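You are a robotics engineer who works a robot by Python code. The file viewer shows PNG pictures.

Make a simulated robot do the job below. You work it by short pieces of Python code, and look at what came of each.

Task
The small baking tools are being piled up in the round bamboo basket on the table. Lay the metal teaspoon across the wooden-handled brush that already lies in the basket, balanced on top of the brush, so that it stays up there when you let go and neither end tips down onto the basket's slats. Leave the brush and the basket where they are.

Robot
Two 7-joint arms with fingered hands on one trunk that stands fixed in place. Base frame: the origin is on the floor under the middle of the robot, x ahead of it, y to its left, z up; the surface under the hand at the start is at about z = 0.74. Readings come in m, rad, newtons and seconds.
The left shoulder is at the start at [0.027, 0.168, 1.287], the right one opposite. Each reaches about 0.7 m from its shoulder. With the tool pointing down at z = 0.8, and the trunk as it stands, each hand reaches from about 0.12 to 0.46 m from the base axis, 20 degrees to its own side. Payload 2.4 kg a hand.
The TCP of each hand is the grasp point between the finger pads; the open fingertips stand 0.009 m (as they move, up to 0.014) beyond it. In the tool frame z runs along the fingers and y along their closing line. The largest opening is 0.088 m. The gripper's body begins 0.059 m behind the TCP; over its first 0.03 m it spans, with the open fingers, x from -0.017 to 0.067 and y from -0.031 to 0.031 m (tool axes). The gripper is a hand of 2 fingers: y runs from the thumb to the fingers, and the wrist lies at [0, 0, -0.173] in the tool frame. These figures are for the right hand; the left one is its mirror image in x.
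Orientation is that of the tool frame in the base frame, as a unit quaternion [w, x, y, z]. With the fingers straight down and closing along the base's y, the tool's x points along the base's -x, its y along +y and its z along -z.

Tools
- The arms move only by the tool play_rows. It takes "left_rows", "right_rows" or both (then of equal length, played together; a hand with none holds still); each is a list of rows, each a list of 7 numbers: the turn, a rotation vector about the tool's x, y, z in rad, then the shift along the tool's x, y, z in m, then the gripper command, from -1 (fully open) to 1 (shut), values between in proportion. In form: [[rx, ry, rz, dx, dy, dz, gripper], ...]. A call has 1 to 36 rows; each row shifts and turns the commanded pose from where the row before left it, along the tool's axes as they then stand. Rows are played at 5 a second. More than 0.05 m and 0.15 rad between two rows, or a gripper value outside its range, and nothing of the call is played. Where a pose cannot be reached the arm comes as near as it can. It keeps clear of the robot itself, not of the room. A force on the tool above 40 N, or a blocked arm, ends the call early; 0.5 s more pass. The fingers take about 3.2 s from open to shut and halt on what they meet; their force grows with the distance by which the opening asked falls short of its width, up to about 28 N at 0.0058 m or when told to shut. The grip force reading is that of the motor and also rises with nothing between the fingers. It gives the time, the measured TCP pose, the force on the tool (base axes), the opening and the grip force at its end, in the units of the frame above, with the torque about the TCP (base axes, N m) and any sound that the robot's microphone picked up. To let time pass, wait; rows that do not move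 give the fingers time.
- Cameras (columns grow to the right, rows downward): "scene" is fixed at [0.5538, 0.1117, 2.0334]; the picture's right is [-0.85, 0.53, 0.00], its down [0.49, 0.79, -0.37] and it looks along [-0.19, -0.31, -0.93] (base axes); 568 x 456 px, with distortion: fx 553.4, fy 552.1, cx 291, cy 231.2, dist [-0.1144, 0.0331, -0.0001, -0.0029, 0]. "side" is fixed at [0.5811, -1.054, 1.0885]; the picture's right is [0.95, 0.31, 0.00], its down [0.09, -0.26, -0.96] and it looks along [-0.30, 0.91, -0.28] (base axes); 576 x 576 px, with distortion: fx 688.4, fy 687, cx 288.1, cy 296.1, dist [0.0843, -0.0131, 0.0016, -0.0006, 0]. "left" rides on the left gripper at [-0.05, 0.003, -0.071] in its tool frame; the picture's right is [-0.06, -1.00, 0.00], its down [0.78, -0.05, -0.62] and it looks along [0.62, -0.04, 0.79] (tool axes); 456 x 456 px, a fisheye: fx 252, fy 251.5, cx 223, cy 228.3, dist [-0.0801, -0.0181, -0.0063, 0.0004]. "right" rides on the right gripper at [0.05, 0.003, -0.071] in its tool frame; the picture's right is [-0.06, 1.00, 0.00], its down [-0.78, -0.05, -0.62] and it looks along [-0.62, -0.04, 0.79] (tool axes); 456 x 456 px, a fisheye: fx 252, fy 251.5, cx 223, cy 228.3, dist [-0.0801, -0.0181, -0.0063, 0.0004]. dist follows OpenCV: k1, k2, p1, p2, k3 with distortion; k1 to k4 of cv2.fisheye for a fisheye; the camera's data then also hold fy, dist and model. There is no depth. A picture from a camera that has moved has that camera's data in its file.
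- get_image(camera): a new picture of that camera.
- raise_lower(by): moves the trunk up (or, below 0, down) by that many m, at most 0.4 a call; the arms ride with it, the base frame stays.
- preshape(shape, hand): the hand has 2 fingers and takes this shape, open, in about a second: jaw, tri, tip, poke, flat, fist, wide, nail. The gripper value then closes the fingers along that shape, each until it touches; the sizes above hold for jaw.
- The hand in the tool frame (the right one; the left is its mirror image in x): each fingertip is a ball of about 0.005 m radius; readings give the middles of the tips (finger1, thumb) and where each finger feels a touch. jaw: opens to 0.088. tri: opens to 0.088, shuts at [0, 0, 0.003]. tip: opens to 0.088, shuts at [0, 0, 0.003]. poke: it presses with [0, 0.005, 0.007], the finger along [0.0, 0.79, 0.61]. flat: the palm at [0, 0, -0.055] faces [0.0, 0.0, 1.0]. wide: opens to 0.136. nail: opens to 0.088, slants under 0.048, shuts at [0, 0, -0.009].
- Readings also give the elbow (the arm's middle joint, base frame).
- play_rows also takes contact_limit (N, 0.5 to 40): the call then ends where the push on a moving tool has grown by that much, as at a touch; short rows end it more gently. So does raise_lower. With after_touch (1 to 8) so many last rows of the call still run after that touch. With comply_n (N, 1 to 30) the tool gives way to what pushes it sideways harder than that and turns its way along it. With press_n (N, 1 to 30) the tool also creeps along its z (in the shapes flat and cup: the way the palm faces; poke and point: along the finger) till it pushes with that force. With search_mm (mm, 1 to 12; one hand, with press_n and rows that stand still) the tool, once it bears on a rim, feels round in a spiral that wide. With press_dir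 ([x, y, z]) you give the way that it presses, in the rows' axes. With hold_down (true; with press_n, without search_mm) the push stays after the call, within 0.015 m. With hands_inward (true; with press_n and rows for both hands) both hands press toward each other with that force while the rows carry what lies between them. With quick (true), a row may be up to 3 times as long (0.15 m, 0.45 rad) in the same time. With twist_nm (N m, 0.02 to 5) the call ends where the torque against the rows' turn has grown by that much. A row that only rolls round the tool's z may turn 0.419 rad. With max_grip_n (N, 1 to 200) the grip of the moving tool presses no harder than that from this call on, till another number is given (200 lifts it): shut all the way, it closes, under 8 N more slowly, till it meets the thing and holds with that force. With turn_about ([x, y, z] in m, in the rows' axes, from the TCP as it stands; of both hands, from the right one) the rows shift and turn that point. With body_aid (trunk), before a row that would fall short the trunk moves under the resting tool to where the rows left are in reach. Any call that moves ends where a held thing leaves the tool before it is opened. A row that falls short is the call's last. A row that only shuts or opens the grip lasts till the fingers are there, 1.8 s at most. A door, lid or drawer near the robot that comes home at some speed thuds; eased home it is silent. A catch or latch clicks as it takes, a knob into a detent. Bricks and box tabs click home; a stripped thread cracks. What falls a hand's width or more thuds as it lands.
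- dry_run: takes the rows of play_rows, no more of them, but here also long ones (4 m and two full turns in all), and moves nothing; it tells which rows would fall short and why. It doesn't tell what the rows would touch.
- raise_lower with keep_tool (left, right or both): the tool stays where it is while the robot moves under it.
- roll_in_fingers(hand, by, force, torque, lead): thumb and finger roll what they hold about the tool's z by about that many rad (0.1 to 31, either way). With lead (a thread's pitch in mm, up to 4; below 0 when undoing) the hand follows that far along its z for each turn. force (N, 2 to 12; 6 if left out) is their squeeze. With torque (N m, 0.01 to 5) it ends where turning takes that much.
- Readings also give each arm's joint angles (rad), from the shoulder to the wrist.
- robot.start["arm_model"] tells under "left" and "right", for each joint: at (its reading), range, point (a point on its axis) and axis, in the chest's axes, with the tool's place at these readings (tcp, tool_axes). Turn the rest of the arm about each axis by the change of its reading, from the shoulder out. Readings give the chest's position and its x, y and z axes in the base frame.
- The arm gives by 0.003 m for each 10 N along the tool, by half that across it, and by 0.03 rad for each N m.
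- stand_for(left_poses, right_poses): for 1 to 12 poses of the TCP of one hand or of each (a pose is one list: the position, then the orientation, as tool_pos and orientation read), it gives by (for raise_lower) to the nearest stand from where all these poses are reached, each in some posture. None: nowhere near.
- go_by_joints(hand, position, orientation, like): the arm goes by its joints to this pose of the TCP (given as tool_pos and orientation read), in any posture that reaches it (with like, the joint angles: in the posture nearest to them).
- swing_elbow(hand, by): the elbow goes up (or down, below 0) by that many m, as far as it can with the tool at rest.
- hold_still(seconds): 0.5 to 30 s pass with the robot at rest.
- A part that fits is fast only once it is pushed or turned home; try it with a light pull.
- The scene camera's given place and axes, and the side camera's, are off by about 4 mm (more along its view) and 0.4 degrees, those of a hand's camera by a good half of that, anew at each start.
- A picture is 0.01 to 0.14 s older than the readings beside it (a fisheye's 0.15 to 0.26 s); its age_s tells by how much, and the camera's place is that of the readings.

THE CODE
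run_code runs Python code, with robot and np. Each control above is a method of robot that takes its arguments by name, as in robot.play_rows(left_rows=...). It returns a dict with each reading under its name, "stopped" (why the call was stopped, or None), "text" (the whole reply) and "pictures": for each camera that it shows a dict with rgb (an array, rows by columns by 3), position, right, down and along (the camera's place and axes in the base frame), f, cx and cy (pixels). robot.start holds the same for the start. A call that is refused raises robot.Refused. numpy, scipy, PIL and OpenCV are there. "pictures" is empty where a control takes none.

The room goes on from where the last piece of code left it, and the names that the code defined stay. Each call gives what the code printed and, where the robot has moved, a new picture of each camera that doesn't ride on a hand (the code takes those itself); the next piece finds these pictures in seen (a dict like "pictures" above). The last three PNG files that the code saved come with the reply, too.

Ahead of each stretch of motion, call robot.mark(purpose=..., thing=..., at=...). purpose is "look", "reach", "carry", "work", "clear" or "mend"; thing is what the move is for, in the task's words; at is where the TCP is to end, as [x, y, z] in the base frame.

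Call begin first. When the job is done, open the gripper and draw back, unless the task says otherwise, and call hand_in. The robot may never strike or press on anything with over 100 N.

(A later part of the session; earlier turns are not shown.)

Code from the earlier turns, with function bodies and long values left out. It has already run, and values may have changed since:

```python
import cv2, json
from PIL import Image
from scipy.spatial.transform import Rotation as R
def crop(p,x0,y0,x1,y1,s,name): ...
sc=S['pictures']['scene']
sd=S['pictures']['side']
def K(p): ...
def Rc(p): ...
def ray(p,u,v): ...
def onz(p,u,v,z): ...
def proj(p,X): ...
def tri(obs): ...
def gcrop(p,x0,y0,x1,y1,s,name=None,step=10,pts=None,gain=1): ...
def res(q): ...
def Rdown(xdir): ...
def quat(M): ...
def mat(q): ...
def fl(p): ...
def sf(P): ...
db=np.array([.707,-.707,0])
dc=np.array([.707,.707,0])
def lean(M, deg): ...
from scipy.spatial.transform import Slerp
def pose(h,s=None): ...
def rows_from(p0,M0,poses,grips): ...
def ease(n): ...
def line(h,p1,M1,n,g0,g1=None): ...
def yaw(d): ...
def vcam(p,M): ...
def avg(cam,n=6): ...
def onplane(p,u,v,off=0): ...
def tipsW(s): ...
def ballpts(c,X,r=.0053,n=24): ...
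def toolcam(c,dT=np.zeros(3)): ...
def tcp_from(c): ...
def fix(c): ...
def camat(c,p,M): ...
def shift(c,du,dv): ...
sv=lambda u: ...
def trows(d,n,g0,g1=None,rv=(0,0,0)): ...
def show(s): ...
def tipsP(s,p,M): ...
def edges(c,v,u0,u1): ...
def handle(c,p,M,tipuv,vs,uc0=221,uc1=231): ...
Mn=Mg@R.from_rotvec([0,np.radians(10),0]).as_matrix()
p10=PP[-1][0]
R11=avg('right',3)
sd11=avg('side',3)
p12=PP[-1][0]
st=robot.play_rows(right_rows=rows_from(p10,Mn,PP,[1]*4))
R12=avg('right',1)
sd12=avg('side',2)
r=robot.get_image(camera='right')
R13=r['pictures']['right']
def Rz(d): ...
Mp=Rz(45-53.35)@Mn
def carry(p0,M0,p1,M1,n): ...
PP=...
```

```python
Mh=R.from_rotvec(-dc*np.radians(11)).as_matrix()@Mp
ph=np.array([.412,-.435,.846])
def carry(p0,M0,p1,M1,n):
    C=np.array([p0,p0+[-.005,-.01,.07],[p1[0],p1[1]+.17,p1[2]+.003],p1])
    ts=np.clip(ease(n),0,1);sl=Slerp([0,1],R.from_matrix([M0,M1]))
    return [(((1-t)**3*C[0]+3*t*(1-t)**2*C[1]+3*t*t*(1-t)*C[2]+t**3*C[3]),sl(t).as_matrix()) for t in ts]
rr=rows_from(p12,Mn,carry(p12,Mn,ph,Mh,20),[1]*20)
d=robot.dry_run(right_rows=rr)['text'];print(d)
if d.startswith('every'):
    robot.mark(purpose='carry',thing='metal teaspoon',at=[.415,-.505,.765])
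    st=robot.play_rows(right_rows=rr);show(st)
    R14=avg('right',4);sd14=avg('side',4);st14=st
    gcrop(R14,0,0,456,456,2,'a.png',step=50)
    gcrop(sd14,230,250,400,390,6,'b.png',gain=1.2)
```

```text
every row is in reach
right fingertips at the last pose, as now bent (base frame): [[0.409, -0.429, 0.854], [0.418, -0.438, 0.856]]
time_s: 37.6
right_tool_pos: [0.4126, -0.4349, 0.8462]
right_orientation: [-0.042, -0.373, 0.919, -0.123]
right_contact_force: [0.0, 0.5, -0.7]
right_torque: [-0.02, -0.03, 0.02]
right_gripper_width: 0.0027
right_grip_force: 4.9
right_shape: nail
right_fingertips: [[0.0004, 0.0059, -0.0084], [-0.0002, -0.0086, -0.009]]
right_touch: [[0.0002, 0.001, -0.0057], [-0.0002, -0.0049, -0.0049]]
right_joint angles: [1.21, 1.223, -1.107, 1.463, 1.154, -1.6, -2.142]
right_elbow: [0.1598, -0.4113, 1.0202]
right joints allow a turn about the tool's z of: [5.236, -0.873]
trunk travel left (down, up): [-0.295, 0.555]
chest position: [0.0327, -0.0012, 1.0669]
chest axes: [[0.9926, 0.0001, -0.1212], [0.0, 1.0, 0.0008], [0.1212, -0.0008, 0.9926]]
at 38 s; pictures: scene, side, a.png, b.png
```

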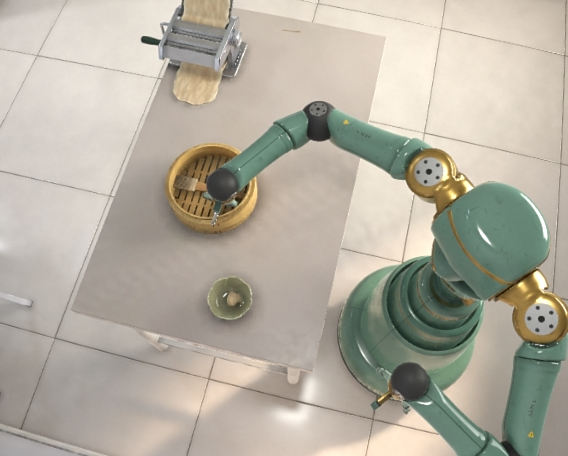

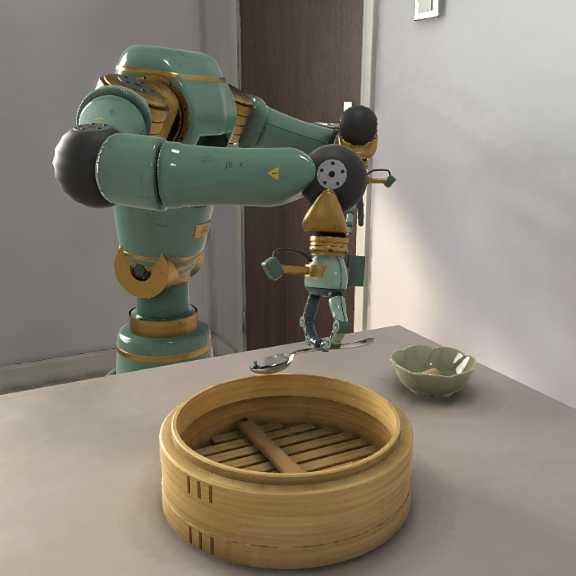

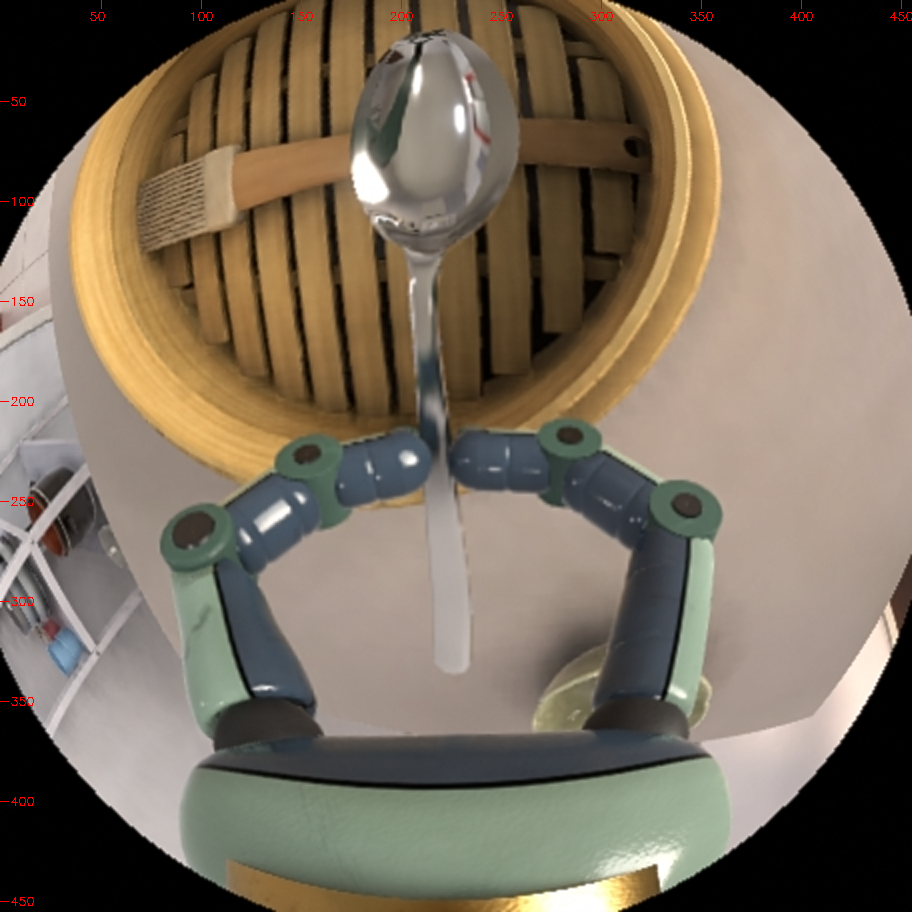

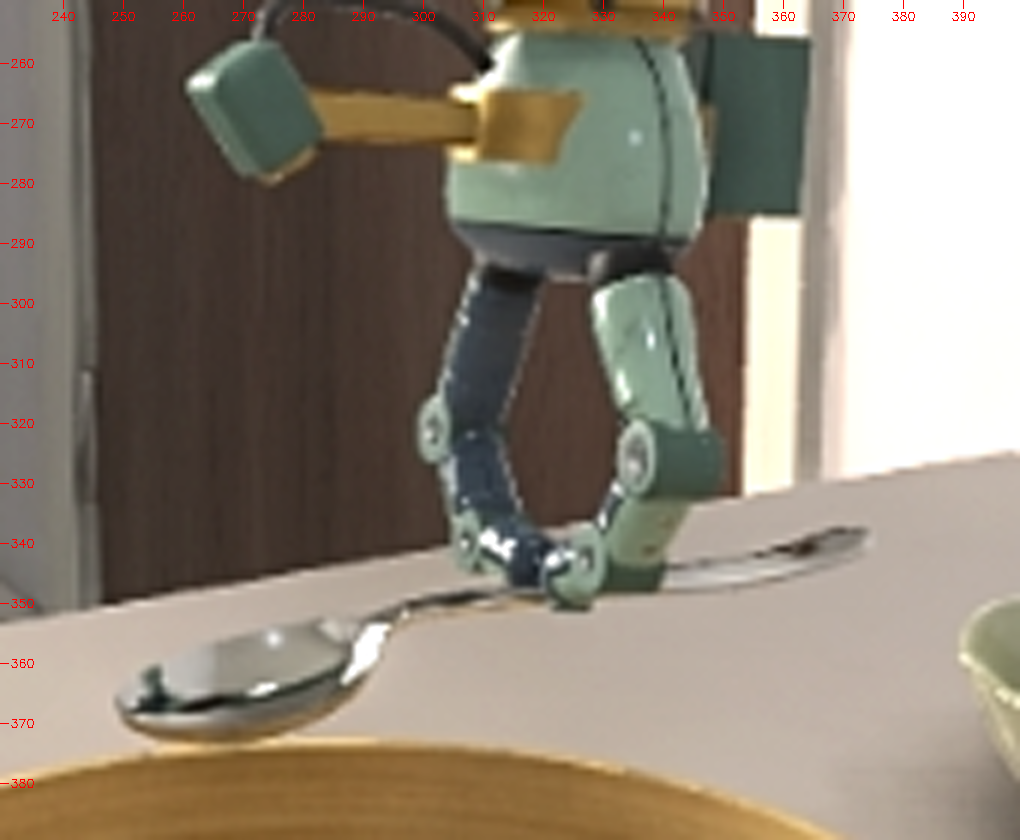

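```python
Image.fromarray(np.vstack([gcrop(sd14,243,338,323,380,15,gain=1.2,step=5),gcrop(sd14,305,328,385,358,15,gain=1.2,step=5)])).save('a.png')
gcrop(R14,235,0,345,200,5,'b.png',gain=1.7)
gcrop(sd14,195,405,385,480,6,'c.png',gain=1.8)
```

```text
at 38 s; pictures: a.png, b.png, c.png
```

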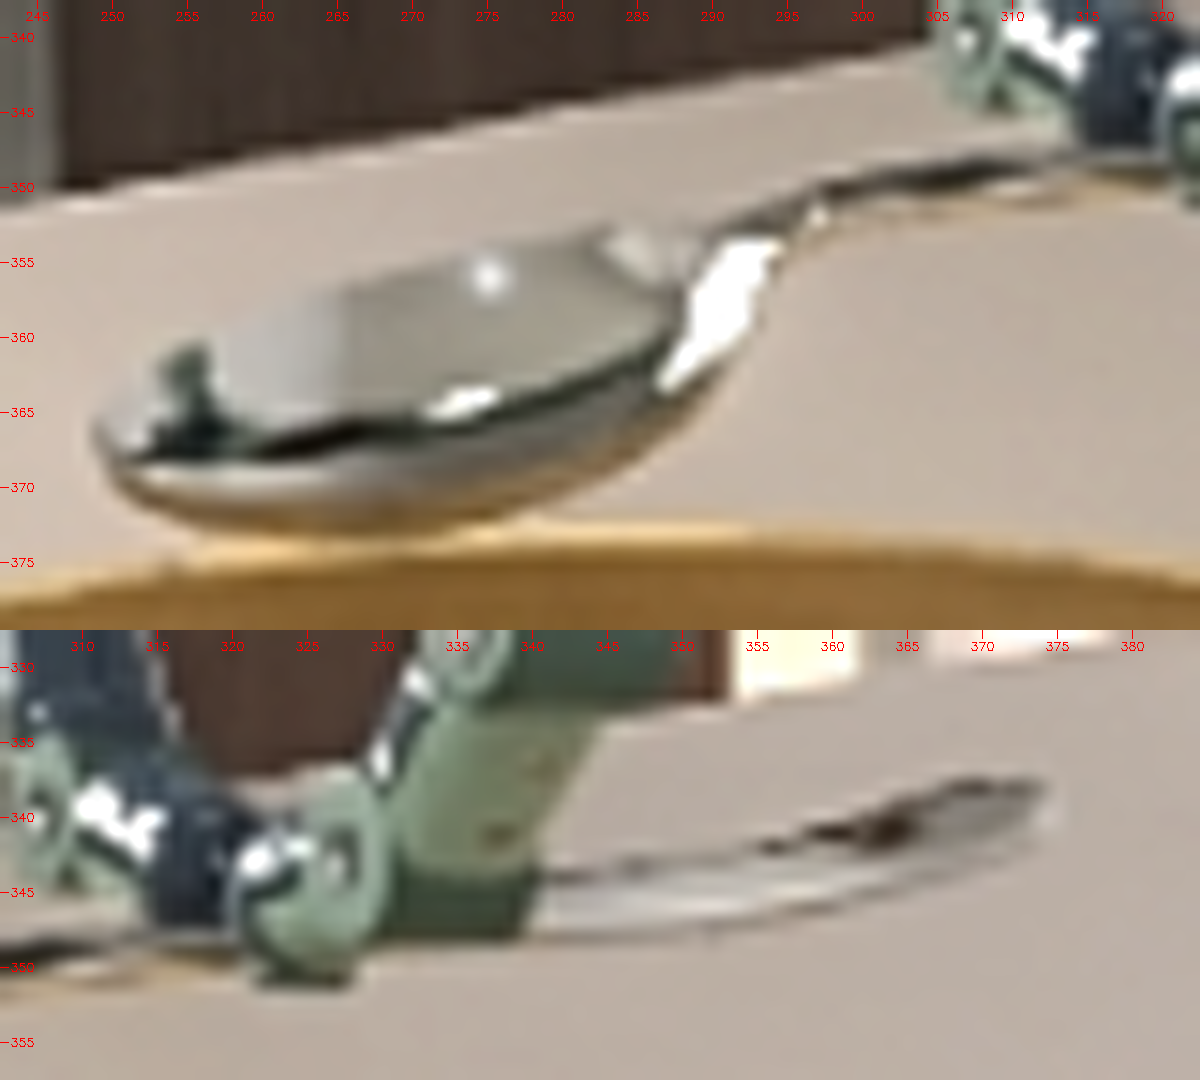

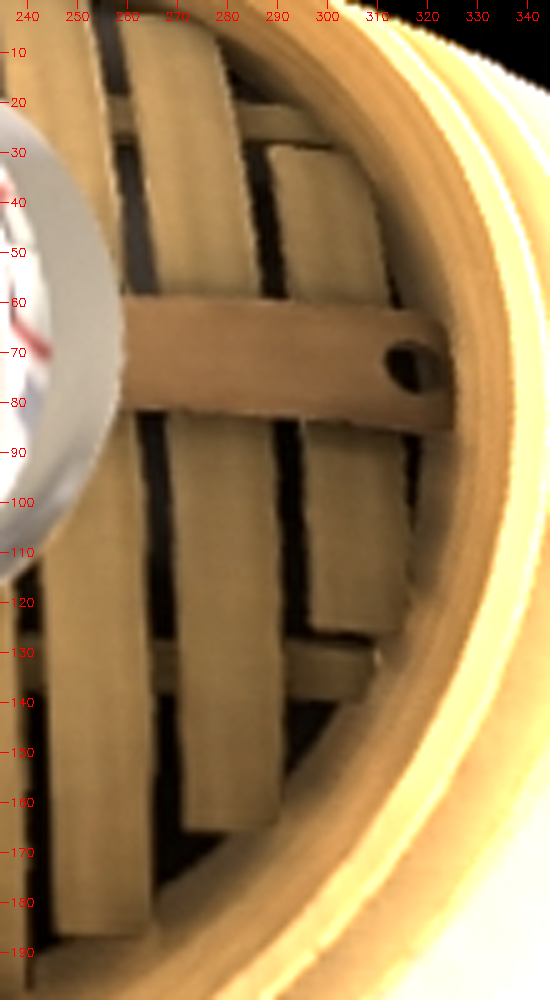

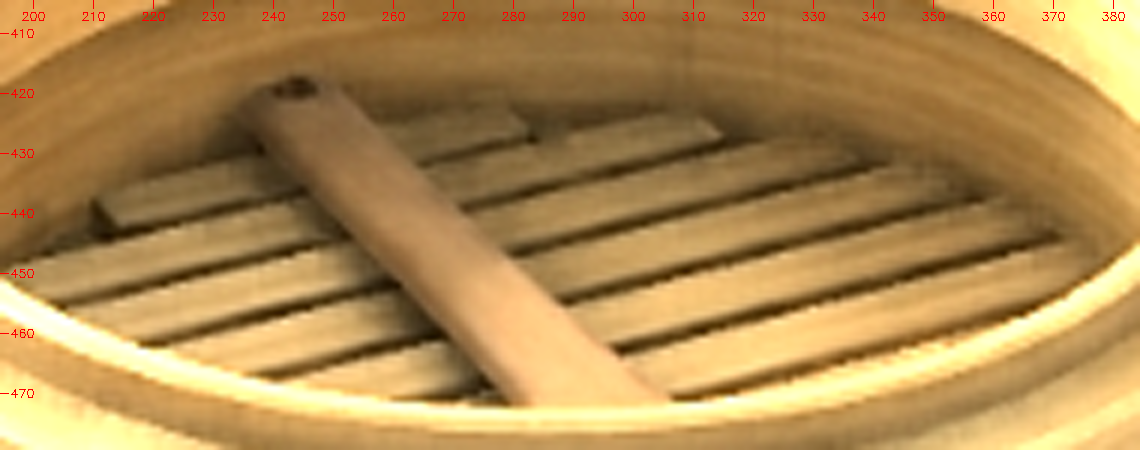

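```python
p14=np.mean([ph,pose('right',st14)[0],tcp_from(R14)[0]],0);print(p14,tcp_from(R14)[0],R.from_matrix(Mh.T@tcp_from(R14)[1]).as_rotvec(),R.from_matrix(Mh.T@pose('right',st14)[1]).as_rotvec())
F14=camat(R14,p14,Mh)
tt=np.array([[0,.0062,-.0088],[0,-.0080,-.0088]]);print(proj(F14,p14+tt@Mh.T))
sdb=shift(sd14,-.8,.9)
gcrop(sdb,295,320,350,360,18,'a.png',pts=np.vstack([ballpts(sdb,X,.0053) for X in p14+tt@Mh.T]),step=5)
feat={'hole':((317,73),(243.7,419)),'s1a':((297,125.3),(283,425.7)),'s1b':((288.5,28.7),(214.3,441.5)),'s1c':((315,126.3),(278.3,421.5)),'s2a':((271.3,165.7),(315,426.8)),'s2b':((290,165.8),(310,422.7)),'s1d':((305,30),(210,437))}
for k,(a,b) in feat.items(): print(k,tri([(F14,*a),(sdb,*b)]))
T=tri([(F14,218,15),(sdb,249.3,367)]);E=tri([(F14,226.5,336.5),(sdb,374.3,339)]);print(T,E,np.linalg.norm(T[0]-E[0]))
gcrop(R14,160,0,280,150,7,'b.png',gain=1.2)
gcrop(R14,55,40,185,150,8,'c.png',gain=1.4)
```

```text
[ 0.4122 -0.4351  0.8462] [ 0.4121 -0.4353  0.8463] [ 0.0033 -0.002  -0.0029] [ 0.0043 -0.0021 -0.0021]
[[241.0984 228.7045]
 [198.4578 230.7943]]
hole (array([ 0.334 , -0.4464,  0.7681]), [array([-0.3,  0.5]), array([-0.5, -0.1])])
s1a (array([ 0.3712, -0.4292,  0.7579]), [array([-0.4,  0.8]), array([-0.6,  0. ])])
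s1b (array([ 0.3168, -0.4832,  0.7583]), [array([-0.4,  0.6]), array([-0.7, -0.3])])
s1c (array([ 0.3625, -0.4204,  0.7573]), [array([-0.6,  1.2]), array([-1., -0.])])
s2a (array([ 0.4042, -0.4212,  0.758 ]), [array([-0.1,  0.3]), array([-0.3,  0. ])])
s2b (array([ 0.3954, -0.4119,  0.7568]), [array([-0.5,  1.1]), array([-0.8,  0.1])])
s1d (array([ 0.3082, -0.4752,  0.7581]), [array([-0.6,  0.8]), array([-0.9, -0.4])])
(array([ 0.3567, -0.487 ,  0.8445]), [array([-1. ,  1.7]), array([-1. , -0.3])]) (array([ 0.4582, -0.3903,  0.8513]), [array([ 0.2, -0.9]), array([ 0.2, -0.4])]) 0.14033497367322553
at 38 s; pictures: a.png, b.png, c.png
```

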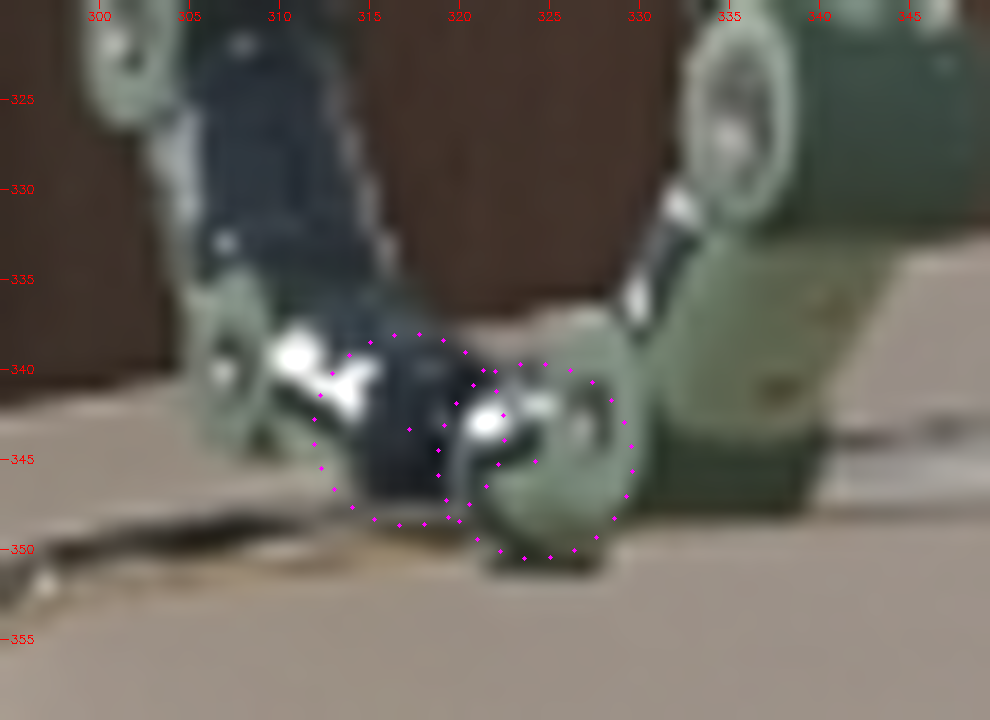

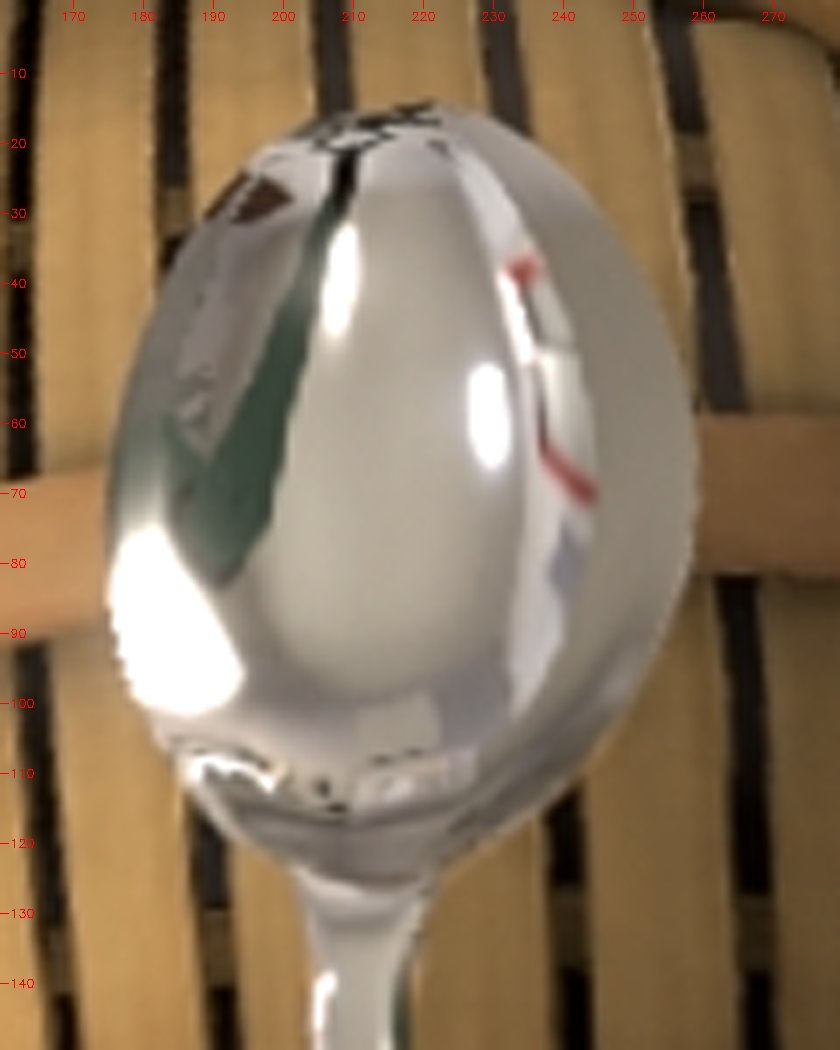

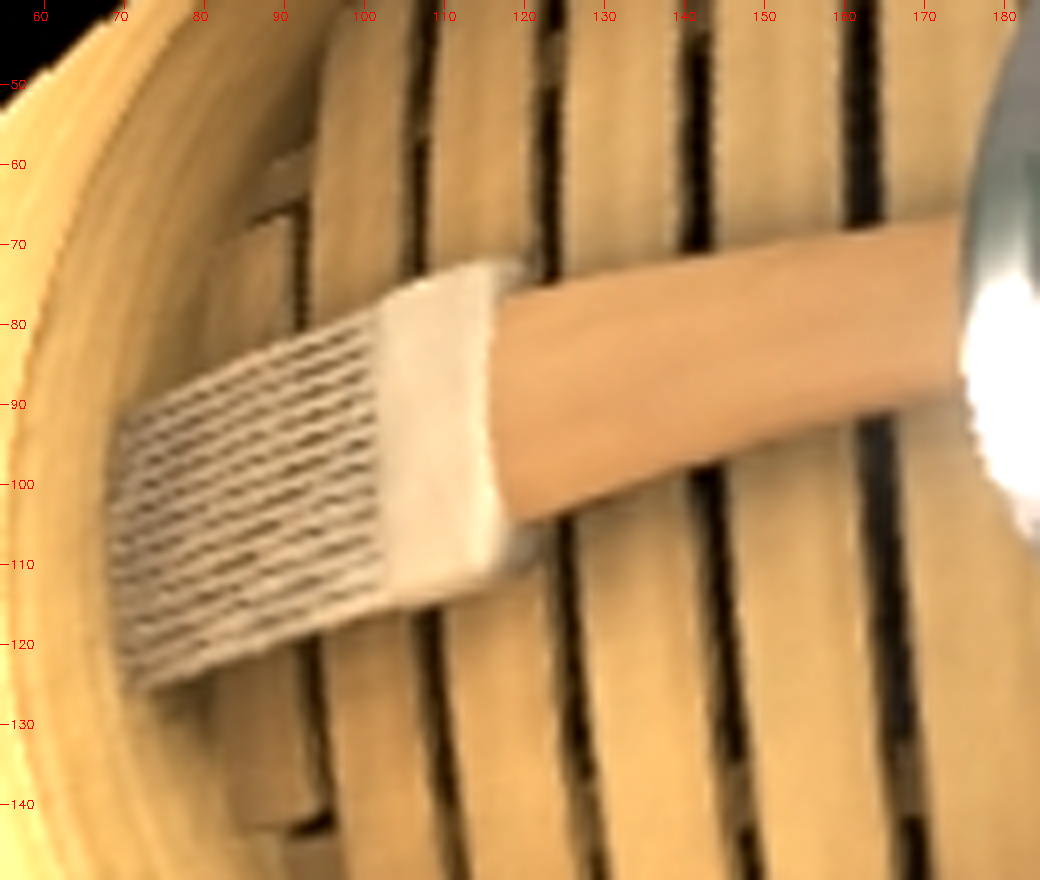

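```python
tip=T[0][:2];ds=(E[0]-T[0])[:2];ds/=np.linalg.norm(ds);dn=np.array([-ds[1],ds[0]]);print(np.degrees(np.arctan2(ds[1],ds[0])))
und=[(255,372,0),(260,373,0),(266,373.3,0),(272,372.7,0),(278,371.2,0),(284,368.3,0),(289,364.3,0),(292,360.5,0),(294,356.5,0),(296,354.2,-.001),(299,352.6,-.001),(303,351.8,-.001),(308,351.3,-.001),(314,350.7,-.0015),(319,350.3,-.002),(341,348.5,-.003),(350,348.2,-.003),(357,347,-.003),(364,345.2,-.003),(371,343,-.003)]
top=[(249.3,367,0),(290,353,.002),(295,350.7,.002),(300,349,.0015),(305,348.3,.0015),(311,347.8,.002),(341,343.6,.0038),(350,342.8,.004),(357,341.2,.004),(364,339.2,.0043),(370,337.5,.004),(374.3,339,0)]
Uu=np.array([onplane(sdb,u,v,o) for u,v,o in und]);Tt=np.array([onplane(sdb,u,v,o) for u,v,o in top])
def level(P,a): return np.c_[P[:,0]*np.cos(a)+(P[:,1]-T[0][2])*np.sin(a),-P[:,0]*np.sin(a)+(P[:,1]-T[0][2])*np.cos(a)]*1000
for a in np.radians([5,6,7,8]):
    L=level(Uu,a);print(np.degrees(a),L[:9,1].min(),L[-5:,1].min(),L[:,1].max())
print(level(Uu,np.radians(6.5)).round(1).tolist());print(level(Tt,np.radians(6.5)).round(1).tolist())
def bc(X): return np.array([(X-hole)@db,(X-hole)@dc])*1000
hole=tri([(F14,317,73),(sdb,243.7,419)])[0]
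for a,b in [((312,61.7),(316,85.5)),((289,59.5),(292,83.3)),((264,58.8),(265,81.6)),((174,66.5),(176,89.5)),((162.5,67.8),(164,91)),((141.5,71),(143,97.5)),((123,75),(125,103.7)),((114,71.5),(115,112.5))]:
    A,B=onz(F14,*a,.765),onz(F14,*b,.765);print(bc(A),bc(B),bc((A+B)/2),(bc(B)-bc(A))[1])
for z in (.760,.763,.766,.768):
    print(z,[bc(onz(sdb,u,v,z)).round(1) for u,v in [(258,425),(272,440),(287,454.5),(298,463.5),(305,470)]],[bc(onz(sdb,u,v,z)).round(1) for u,v in [(244,436),(260,452),(269,461),(279,471)]])
```

```text
43.610148856752254
5.0 -12.676481554645347 -8.108875206482752 1.2813680376741812
6.000000000000001 -13.195946667305993 -10.29936022639117 0.35056186864317657
7.0 -13.711392166779776 -12.486707961402482 -0.5803510849289847
8.0 -14.222661043374316 -14.738114656993046 -1.511087257938689
[[6.0, -7.3], [10.9, -9.8], [16.9, -11.9], [23.1, -13.2], [29.5, -13.5], [36.1, -12.3], [41.9, -9.7], [45.5, -6.7], [48.0, -3.1], [50.0, -0.9], [53.3, -0.1], [57.7, -0.5], [63.1, -1.5], [69.4, -2.4], [74.7, -3.3], [98.7, -7.7], [108.9, -10.2], [117.1, -11.1], [125.3, -11.4], [133.7, -11.2]]
[[0.9, -0.6], [45.1, 0.7], [50.6, 1.6], [55.9, 2.1], [61.4, 1.4], [68.1, -0.1], [102.8, -5.7], [113.3, -7.8], [121.5, -8.3], [130.1, -8.5], [137.1, -8.4], [139.7, -9.4]]
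[ 1.6701 -9.3332] [0.6518 8.4967] [ 1.161  -0.4183] 17.82986906122271
[16.8239 -9.3353] [16.3642  8.4511] [16.594  -0.4421] 17.786369681151065
[32.8451 -9.1605] [33.4708  7.9212] [33.1579 -0.6197] 17.081712580369036
[92.981  -9.7195] [92.5254  8.721 ] [92.7532 -0.4993] 18.44045565800708
[101.6612 -10.6414] [101.5121   8.2716] [101.5867  -1.1849] 18.91301826246352
[118.7108 -12.4244] [118.5968   9.9776] [118.6538  -1.2234] 22.401987309046508
[135.435  -13.9144] [134.8516  11.4477] [135.1433  -1.2334] 25.362136080987106
[144.269  -20.2252] [145.1267  16.5566] [144.6978  -1.8343] 36.78183226058461
0.76 [array([ 4.8, 14.6]), array([40.9, 13.4]), array([73.6, 13.7]), array([93.2, 15.3]), array([106.4,  15.6])] [array([20.4, -8.1]), array([57.5, -7.3]), array([76.8, -6.9]), array([97.2, -6.5])]
0.763 [array([10.2, 12.1]), array([46.1, 11. ]), array([78.4, 11.2]), array([97.9, 12.8]), array([110.9,  13.1])] [array([ 25.8, -10.3]), array([62.4, -9.6]), array([81.6, -9.2]), array([101.8,  -8.7])]
0.766 [array([15.7,  9.6]), array([51.2,  8.5]), array([83.3,  8.8]), array([102.6,  10.3]), array([115.5,  10.6])] [array([ 31.1, -12.6]), array([ 67.4, -11.8]), array([ 86.4, -11.4]), array([106.5, -11. ])]
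0.768 [array([19.4,  8. ]), array([54.6,  6.9]), array([86.5,  7.2]), array([105.7,   8.7]), array([118.5,   9. ])] [array([ 34.7, -14.1]), array([ 70.8, -13.4]), array([ 89.7, -12.9]), array([109.5, -12.5])]
at 38 s; pictures: none, as the robot has not moved
```

```python
KN={}
for k,(a,b) in {'dipI':((284.5,217),(307,340)),'dipO':((153,227),(327,343)),'pipI':((343.5,252.5),(301.3,322)),'pipO':((97,264.5),(335.3,326))}.items():
    X,e=tri([(F14,*a),(sdb,*b)]);KN[k]=Mh.T@(X-p14);print(k,KN[k],e)
Tt_,Et_=Mh.T@(T[0]-p14),Mh.T@(E[0]-p14);print(Tt_,Et_)
Xn,e=tri([(F14,212,126),(sdb,291,353.3)]);print('neck',Mh.T@(Xn-p14),e,(Xn[:2]-tip)@ds,(Xn[:2]-tip)@dn)
G=p14+Mh@np.array([0,-.001,-.005]);print('grip s',level(np.array([[(G[:2]-tip)@ds,G[2]]]),np.radians(7.7)),(G[:2]-tip)@dn)
def ortho(c,z,x0,x1,y0,y1,s=5,gain=1.3,step=10):
    xs=np.arange(x0,x1,1/s);ys=np.arange(y0,y1,1/s);A,B=np.meshgrid(xs,ys)
    X=hole+A.reshape(-1,1)*db/1000+B.reshape(-1,1)*dc/1000;X[:,2]=z
    uv=proj(c,X).astype(np.float32).reshape(A.shape+(2,))
    im=cv2.remap(c['rgb'],uv[...,0],uv[...,1],cv2.INTER_CUBIC);im=np.clip(im*gain,0,255).astype(np.uint8)
    for x in range((x0//step+1)*step,x1,step):
        X_=int((x-x0)*s);cv2.line(im,(X_,0),(X_,8),(255,0,0),1);cv2.putText(im,str(x),(X_-12,20),0,.4,(255,0,0),1)
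    for y in range((y0//step+1)*step,y1,step):
        Y=int((y-y0)*s);cv2.line(im,(0,Y),(8,Y),(255,0,0),1);cv2.putText(im,str(y),(10,Y+4),0,.4,(255,0,0),1)
    return im
Image.fromarray(ortho(F14,.758,-20,220,-120,120,4,step=20)).save('a.png')
Image.fromarray(ortho(F14,.813,-20,220,-120,120,4,step=20)).save('b.png')
```

```text
dipI [ 0.0047  0.0201 -0.0104] [array([-0.4,  1. ]), array([-0.3,  0.1])]
dipO [ 0.0053 -0.022  -0.0124] [array([-0.1,  0.2]), array([-0.1,  0. ])]
pipI [ 0.0044  0.035  -0.0275] [array([ 0.1, -0.3]), array([ 0. , -0.1])]
pipO [ 0.0059 -0.0362 -0.0301] [array([-0.2,  0.7]), array([-0.2,  0.2])]
[0.0746 0.0028 0.0143] [-0.0623 -0.0018 -0.016 ]
neck [ 0.0326 -0.0011  0.0006] [array([-0.2,  0.4]), array([-0.2,  0. ])] 0.04388795265171848 -0.0016236909929820901
grip s [[77.1174 -3.6623]] -0.0007072230988795142
at 38 s; pictures: a.png, b.png
```

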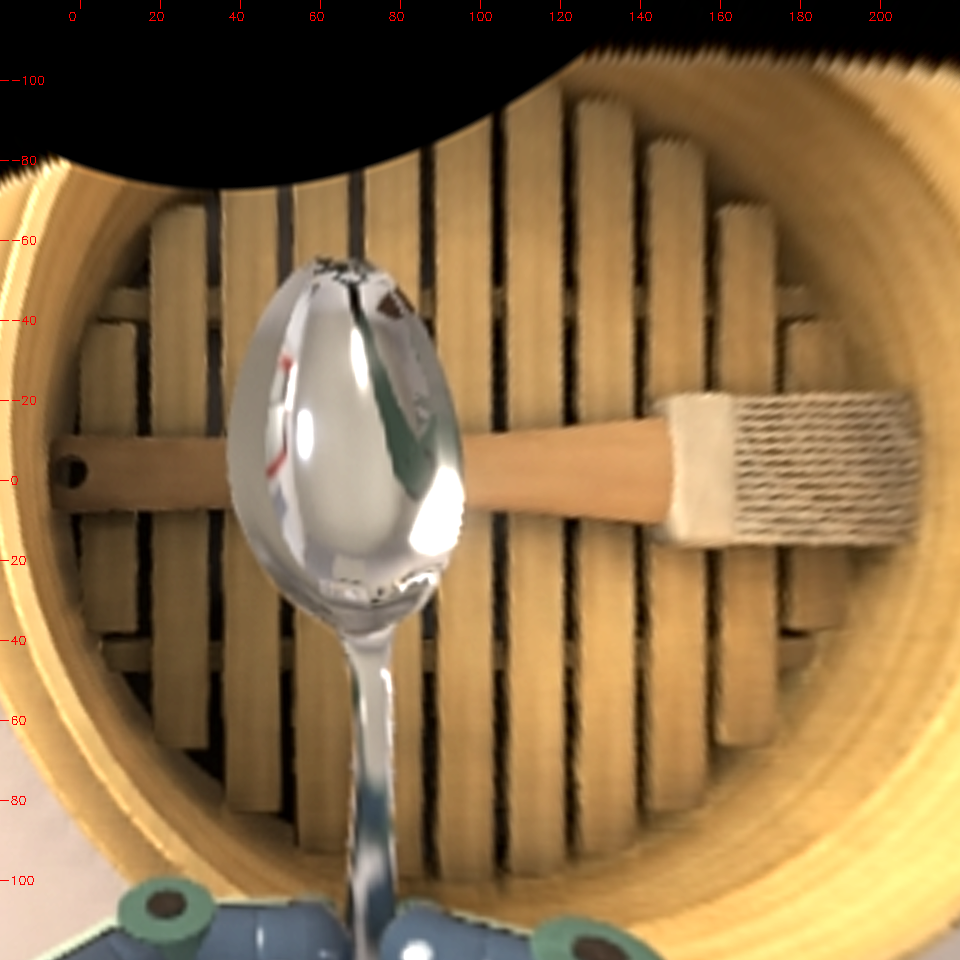

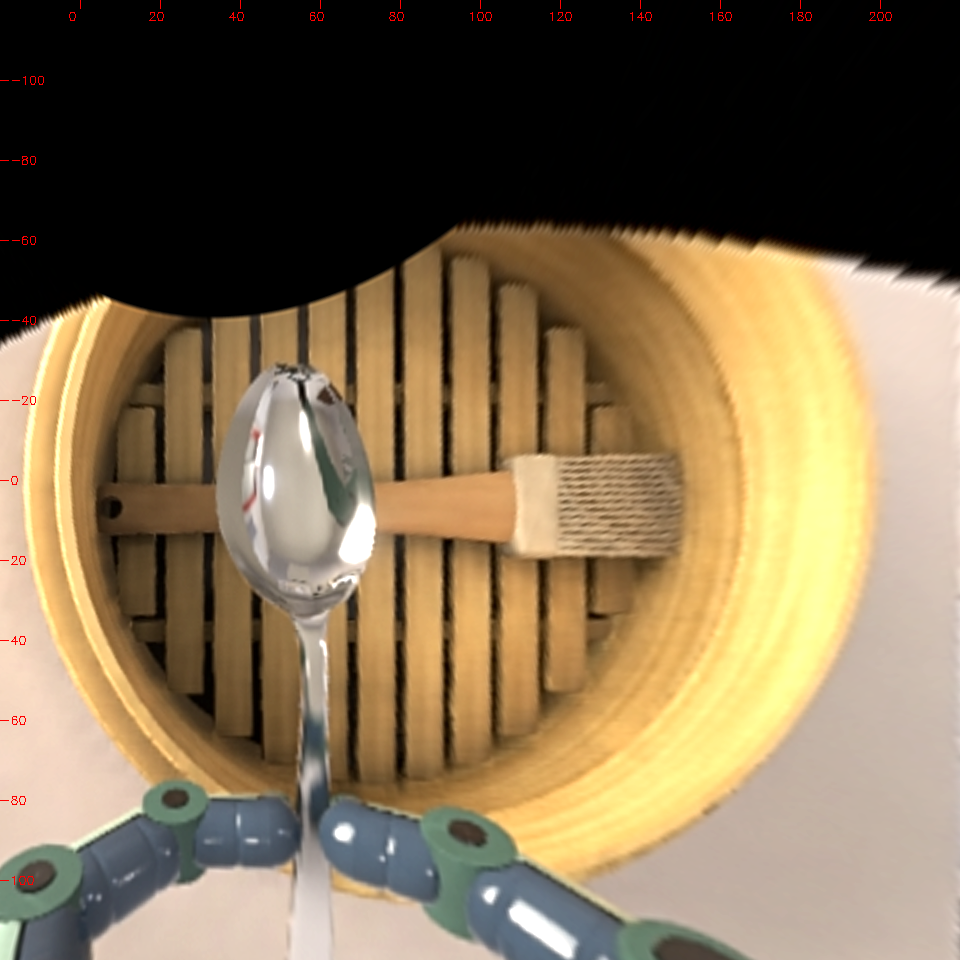

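```python
# spoon frame (origin tip; s along, n sideways, u up in its level pose), in the tool frame
def spoon_in_tool(Tt_,Et_,roll):
    a=(Et_-Tt_)/np.linalg.norm(Et_-Tt_)
    n=np.array([0,1.,0]);n-=a*(a@n);n/=np.linalg.norm(n);n=R.from_rotvec(a*np.radians(roll)).apply(n)
    s=R.from_rotvec(-n*np.radians(4.95)).apply(a)
    return Tt_,np.column_stack([s,n,np.cross(s,n)])
so,sM=spoon_in_tool(Tt_,Et_,16);print(Mh@sM, sM.T@(Et_-so))
def place(xb,yb,z,s_c,so,sM,pitch=0):
    W=np.column_stack([dc/np.linalg.norm(dc),-db/np.linalg.norm(db),[0,0,1]])@R.from_rotvec([0,np.radians(pitch),0]).as_matrix()
    M=W@sM.T;X=hole+db*xb+dc*yb;X[2]=z
    return X-M@(so+sM@np.array([s_c,0,-.0033])),M
pf,Mf=place(.125,-.0012,.769,.0585,so,sM);print(pf,Mf)
p15=pf+[0,0,.02]
C=np.array([ph,ph+[.015,-.06,.002],[p15[0],p15[1],.846],p15]);ts=np.clip(ease(14),0,1);sl=Slerp([0,1],R.from_matrix([Mh,Mf]))
PP=[(((1-t)**3*C[0]+3*t*(1-t)**2*C[1]+3*t*t*(1-t)*C[2]+t**3*C[3]),sl(t).as_matrix()) for t in ts]
for p,M in PP:
    e=p+M@Et_;t=p+M@Tt_;print(np.linalg.norm(bc(e)-[95.5,0]).round(),e[2].round(3),np.linalg.norm(bc(t)-[95.5,0]).round(),t[2].round(3))
print(robot.dry_run(right_rows=rows_from(ph,Mh,PP+[(pf,Mf),(pf+[.005,-.005,-.005],Mf)],[1]*16))['text'])
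```

```text
[[ 0.7227 -0.6902 -0.0367]
 [ 0.6779  0.7182 -0.1567]
 [ 0.1345  0.0884  0.987 ]] [ 0.1398  0.     -0.0121]
[ 0.4343 -0.5241  0.7638] [[-0.6944 -0.7194 -0.0142]
 [-0.654   0.6393 -0.4045]
 [ 0.3001 -0.2716 -0.9144]]
134.0 0.851 51.0 0.845
128.0 0.851 46.0 0.845
121.0 0.851 41.0 0.846
112.0 0.85 37.0 0.847
104.0 0.848 38.0 0.847
97.0 0.845 43.0 0.845
93.0 0.84 49.0 0.842
89.0 0.833 55.0 0.837
87.0 0.823 60.0 0.83
86.0 0.812 64.0 0.821
86.0 0.801 66.0 0.811
85.0 0.79 66.0 0.802
85.0 0.783 67.0 0.795
85.0 0.78 67.0 0.792
every row is in reach
right fingertips at the last pose, as now bent (base frame): [[0.437, -0.522, 0.766], [0.446, -0.53, 0.77]]
at 38 s; pictures: scene, side
```

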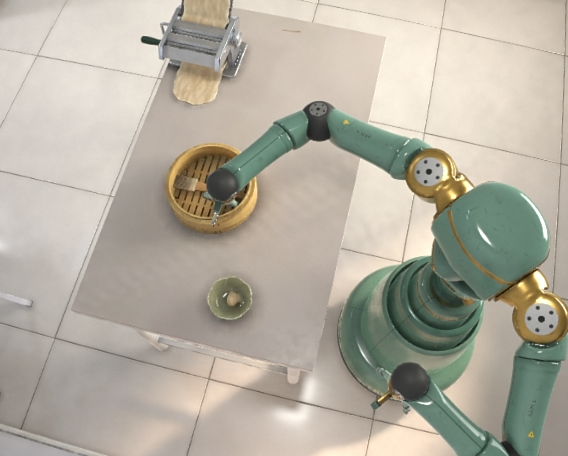

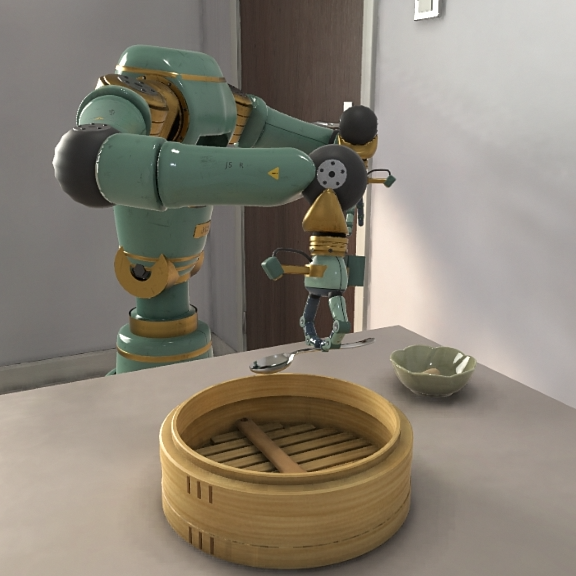

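```python
p15=pf+[0,0,.025]
C=np.array([ph,ph+[.015,-.06,.002],[p15[0],p15[1],.846],p15])
PP=[(((1-t)**3*C[0]+3*t*(1-t)**2*C[1]+3*t*t*(1-t)*C[2]+t**3*C[3]),sl(t).as_matrix()) for t in ts]
robot.mark(purpose='carry',thing='metal teaspoon',at=fl(pf))
st=robot.play_rows(right_rows=rows_from(ph,Mh,PP,[1]*14));show(st)
R15=avg('right',6);sd15=avg('side',6);st15=st
print(p15,tcp_from(R15)[0],R.from_matrix(Mf.T@tcp_from(R15)[1]).as_rotvec(),R.from_matrix(Mf.T@pose('right',st15)[1]).as_rotvec())
gcrop(R15,0,0,456,456,2,'a.png',step=50)
gcrop(sd15,220,390,410,485,6,'b.png',gain=1.4)
```

```text
time_s: 41.0
right_tool_pos: [0.4347, -0.5239, 0.788]
right_orientation: [-0.089, -0.379, 0.901, -0.19]
right_contact_force: [-0.6, 0.5, 0.1]
right_torque: [0.0, 0.02, 0.0]
right_gripper_width: 0.0015
right_grip_force: 4.7
right_shape: nail
right_fingertips: [[-0.0001, 0.0059, -0.0074], [-0.0002, -0.0086, -0.009]]
right_touch: [[-0.0029, 0.0024, -0.0038], [-0.0034, -0.004, -0.0038]]
right_joint angles: [1.19, 1.028, -1.159, 0.904, 0.956, -1.361, -2.443]
right_elbow: [0.1932, -0.3834, 0.9985]
right joints allow a turn about the tool's z of: [6.109, -0.524]
trunk travel left (down, up): [-0.295, 0.555]
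chest position: [0.0329, -0.0013, 1.0669]
chest axes: [[0.9926, 0.0001, -0.1213], [0.0, 1.0, 0.0008], [0.1213, -0.0008, 0.9926]]
[ 0.4343 -0.5241  0.7888] [ 0.434  -0.5236  0.7882] [0.0051 0.0058 0.0033] [0.0027 0.0059 0.0033]
at 41 s; pictures: scene, side, a.png, b.png
```

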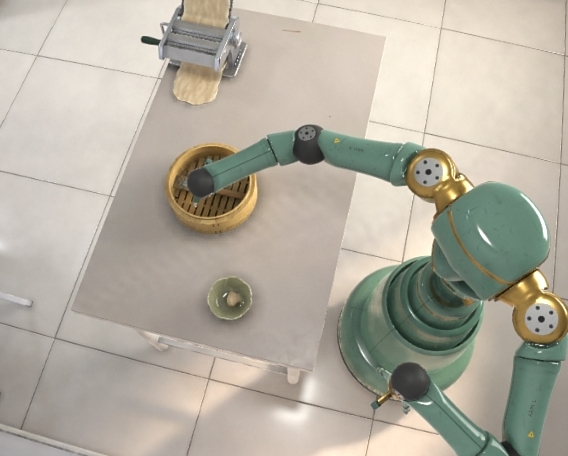

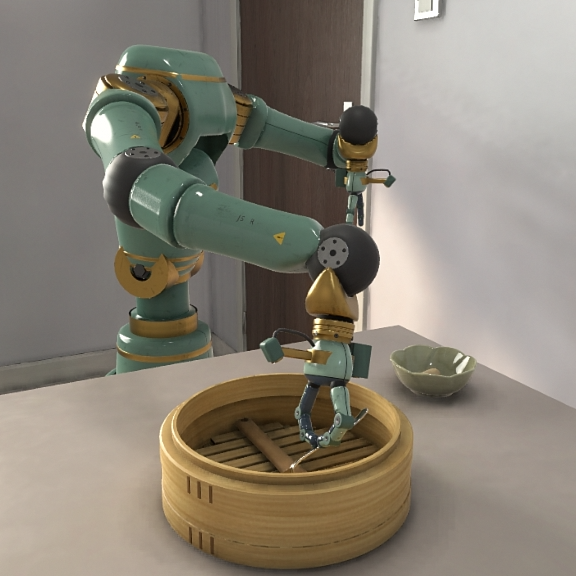

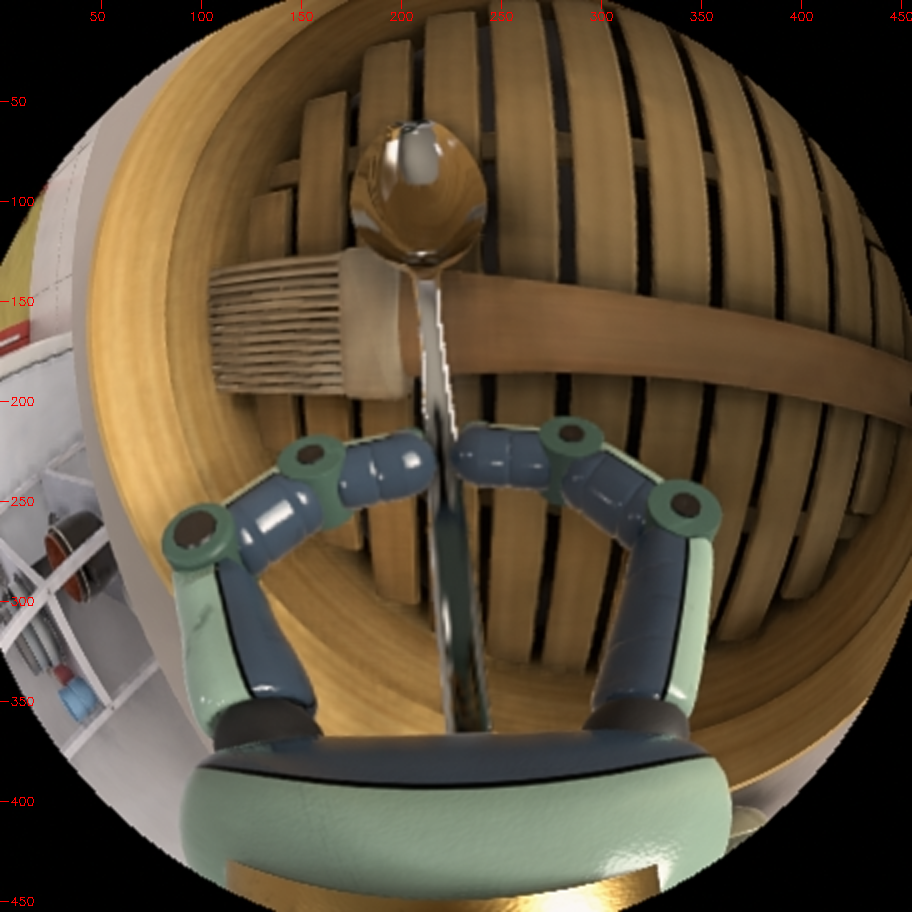

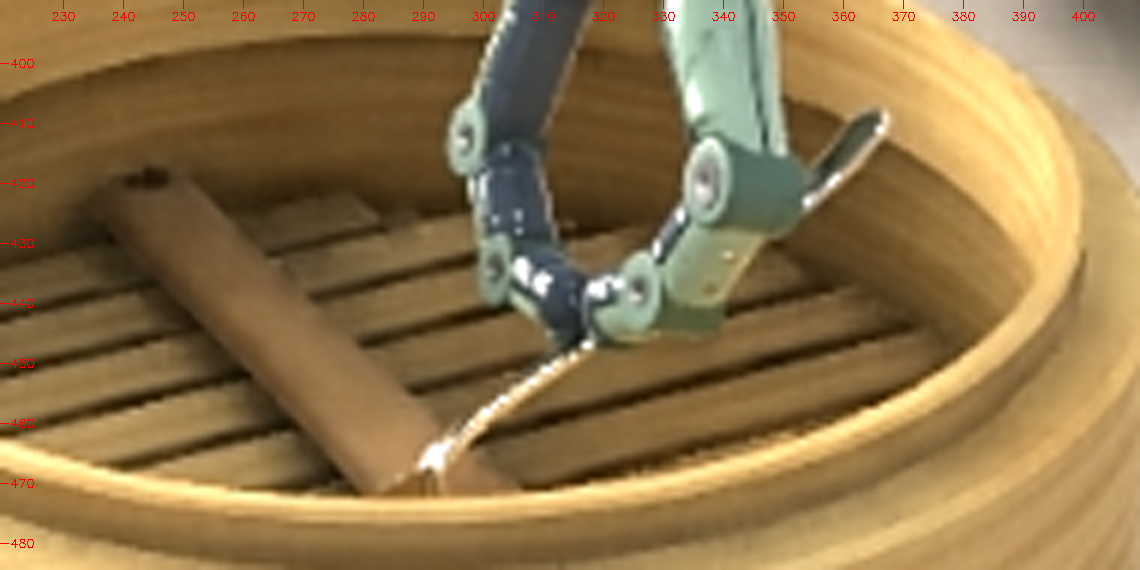

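```python
p15m=np.mean([p15,pose('right',st15)[0],tcp_from(R15)[0]],0);M15=Mf@R.from_rotvec([.003,.004,.002]).as_matrix()
F15=camat(R15,p15m,M15)
for k,b in {'dipI':(301.7,434.3),'dipO':(325.7,438),'pipI':(297,412),'pipO':(337,419.3)}.items(): print(k,np.array(b)-proj(sdb,p15m+M15@KN[k])[0])
sdb=shift(sd15,-.8,.9)
Image.fromarray(np.vstack([ortho(F15,.758,20,220,-100,100,5,gain=1.5)])).save('a.png')
Image.fromarray(np.vstack([ortho(F,.769,80,205,-28,28,9,gain=g_) for F,g_ in ((F14,1.3),(F15,1.9))])).save('b.png')
gcrop(R15,150,50,290,260,5,'c.png',gain=1.7)
print(bc(F14['position']),F14['position'][2],bc(F15['position']),F15['position'][2])
```

```text
dipI [ 0.0187 -1.2533]
dipO [-0.4985 -2.0849]
pipI [ 0.5111 -2.6396]
pipO [-0.3395 -1.9746]
[28.337  25.0907] 0.9259706193974362 [100.149  -11.2428] 0.8707005209719182
at 41 s; pictures: a.png, b.png, c.png
```

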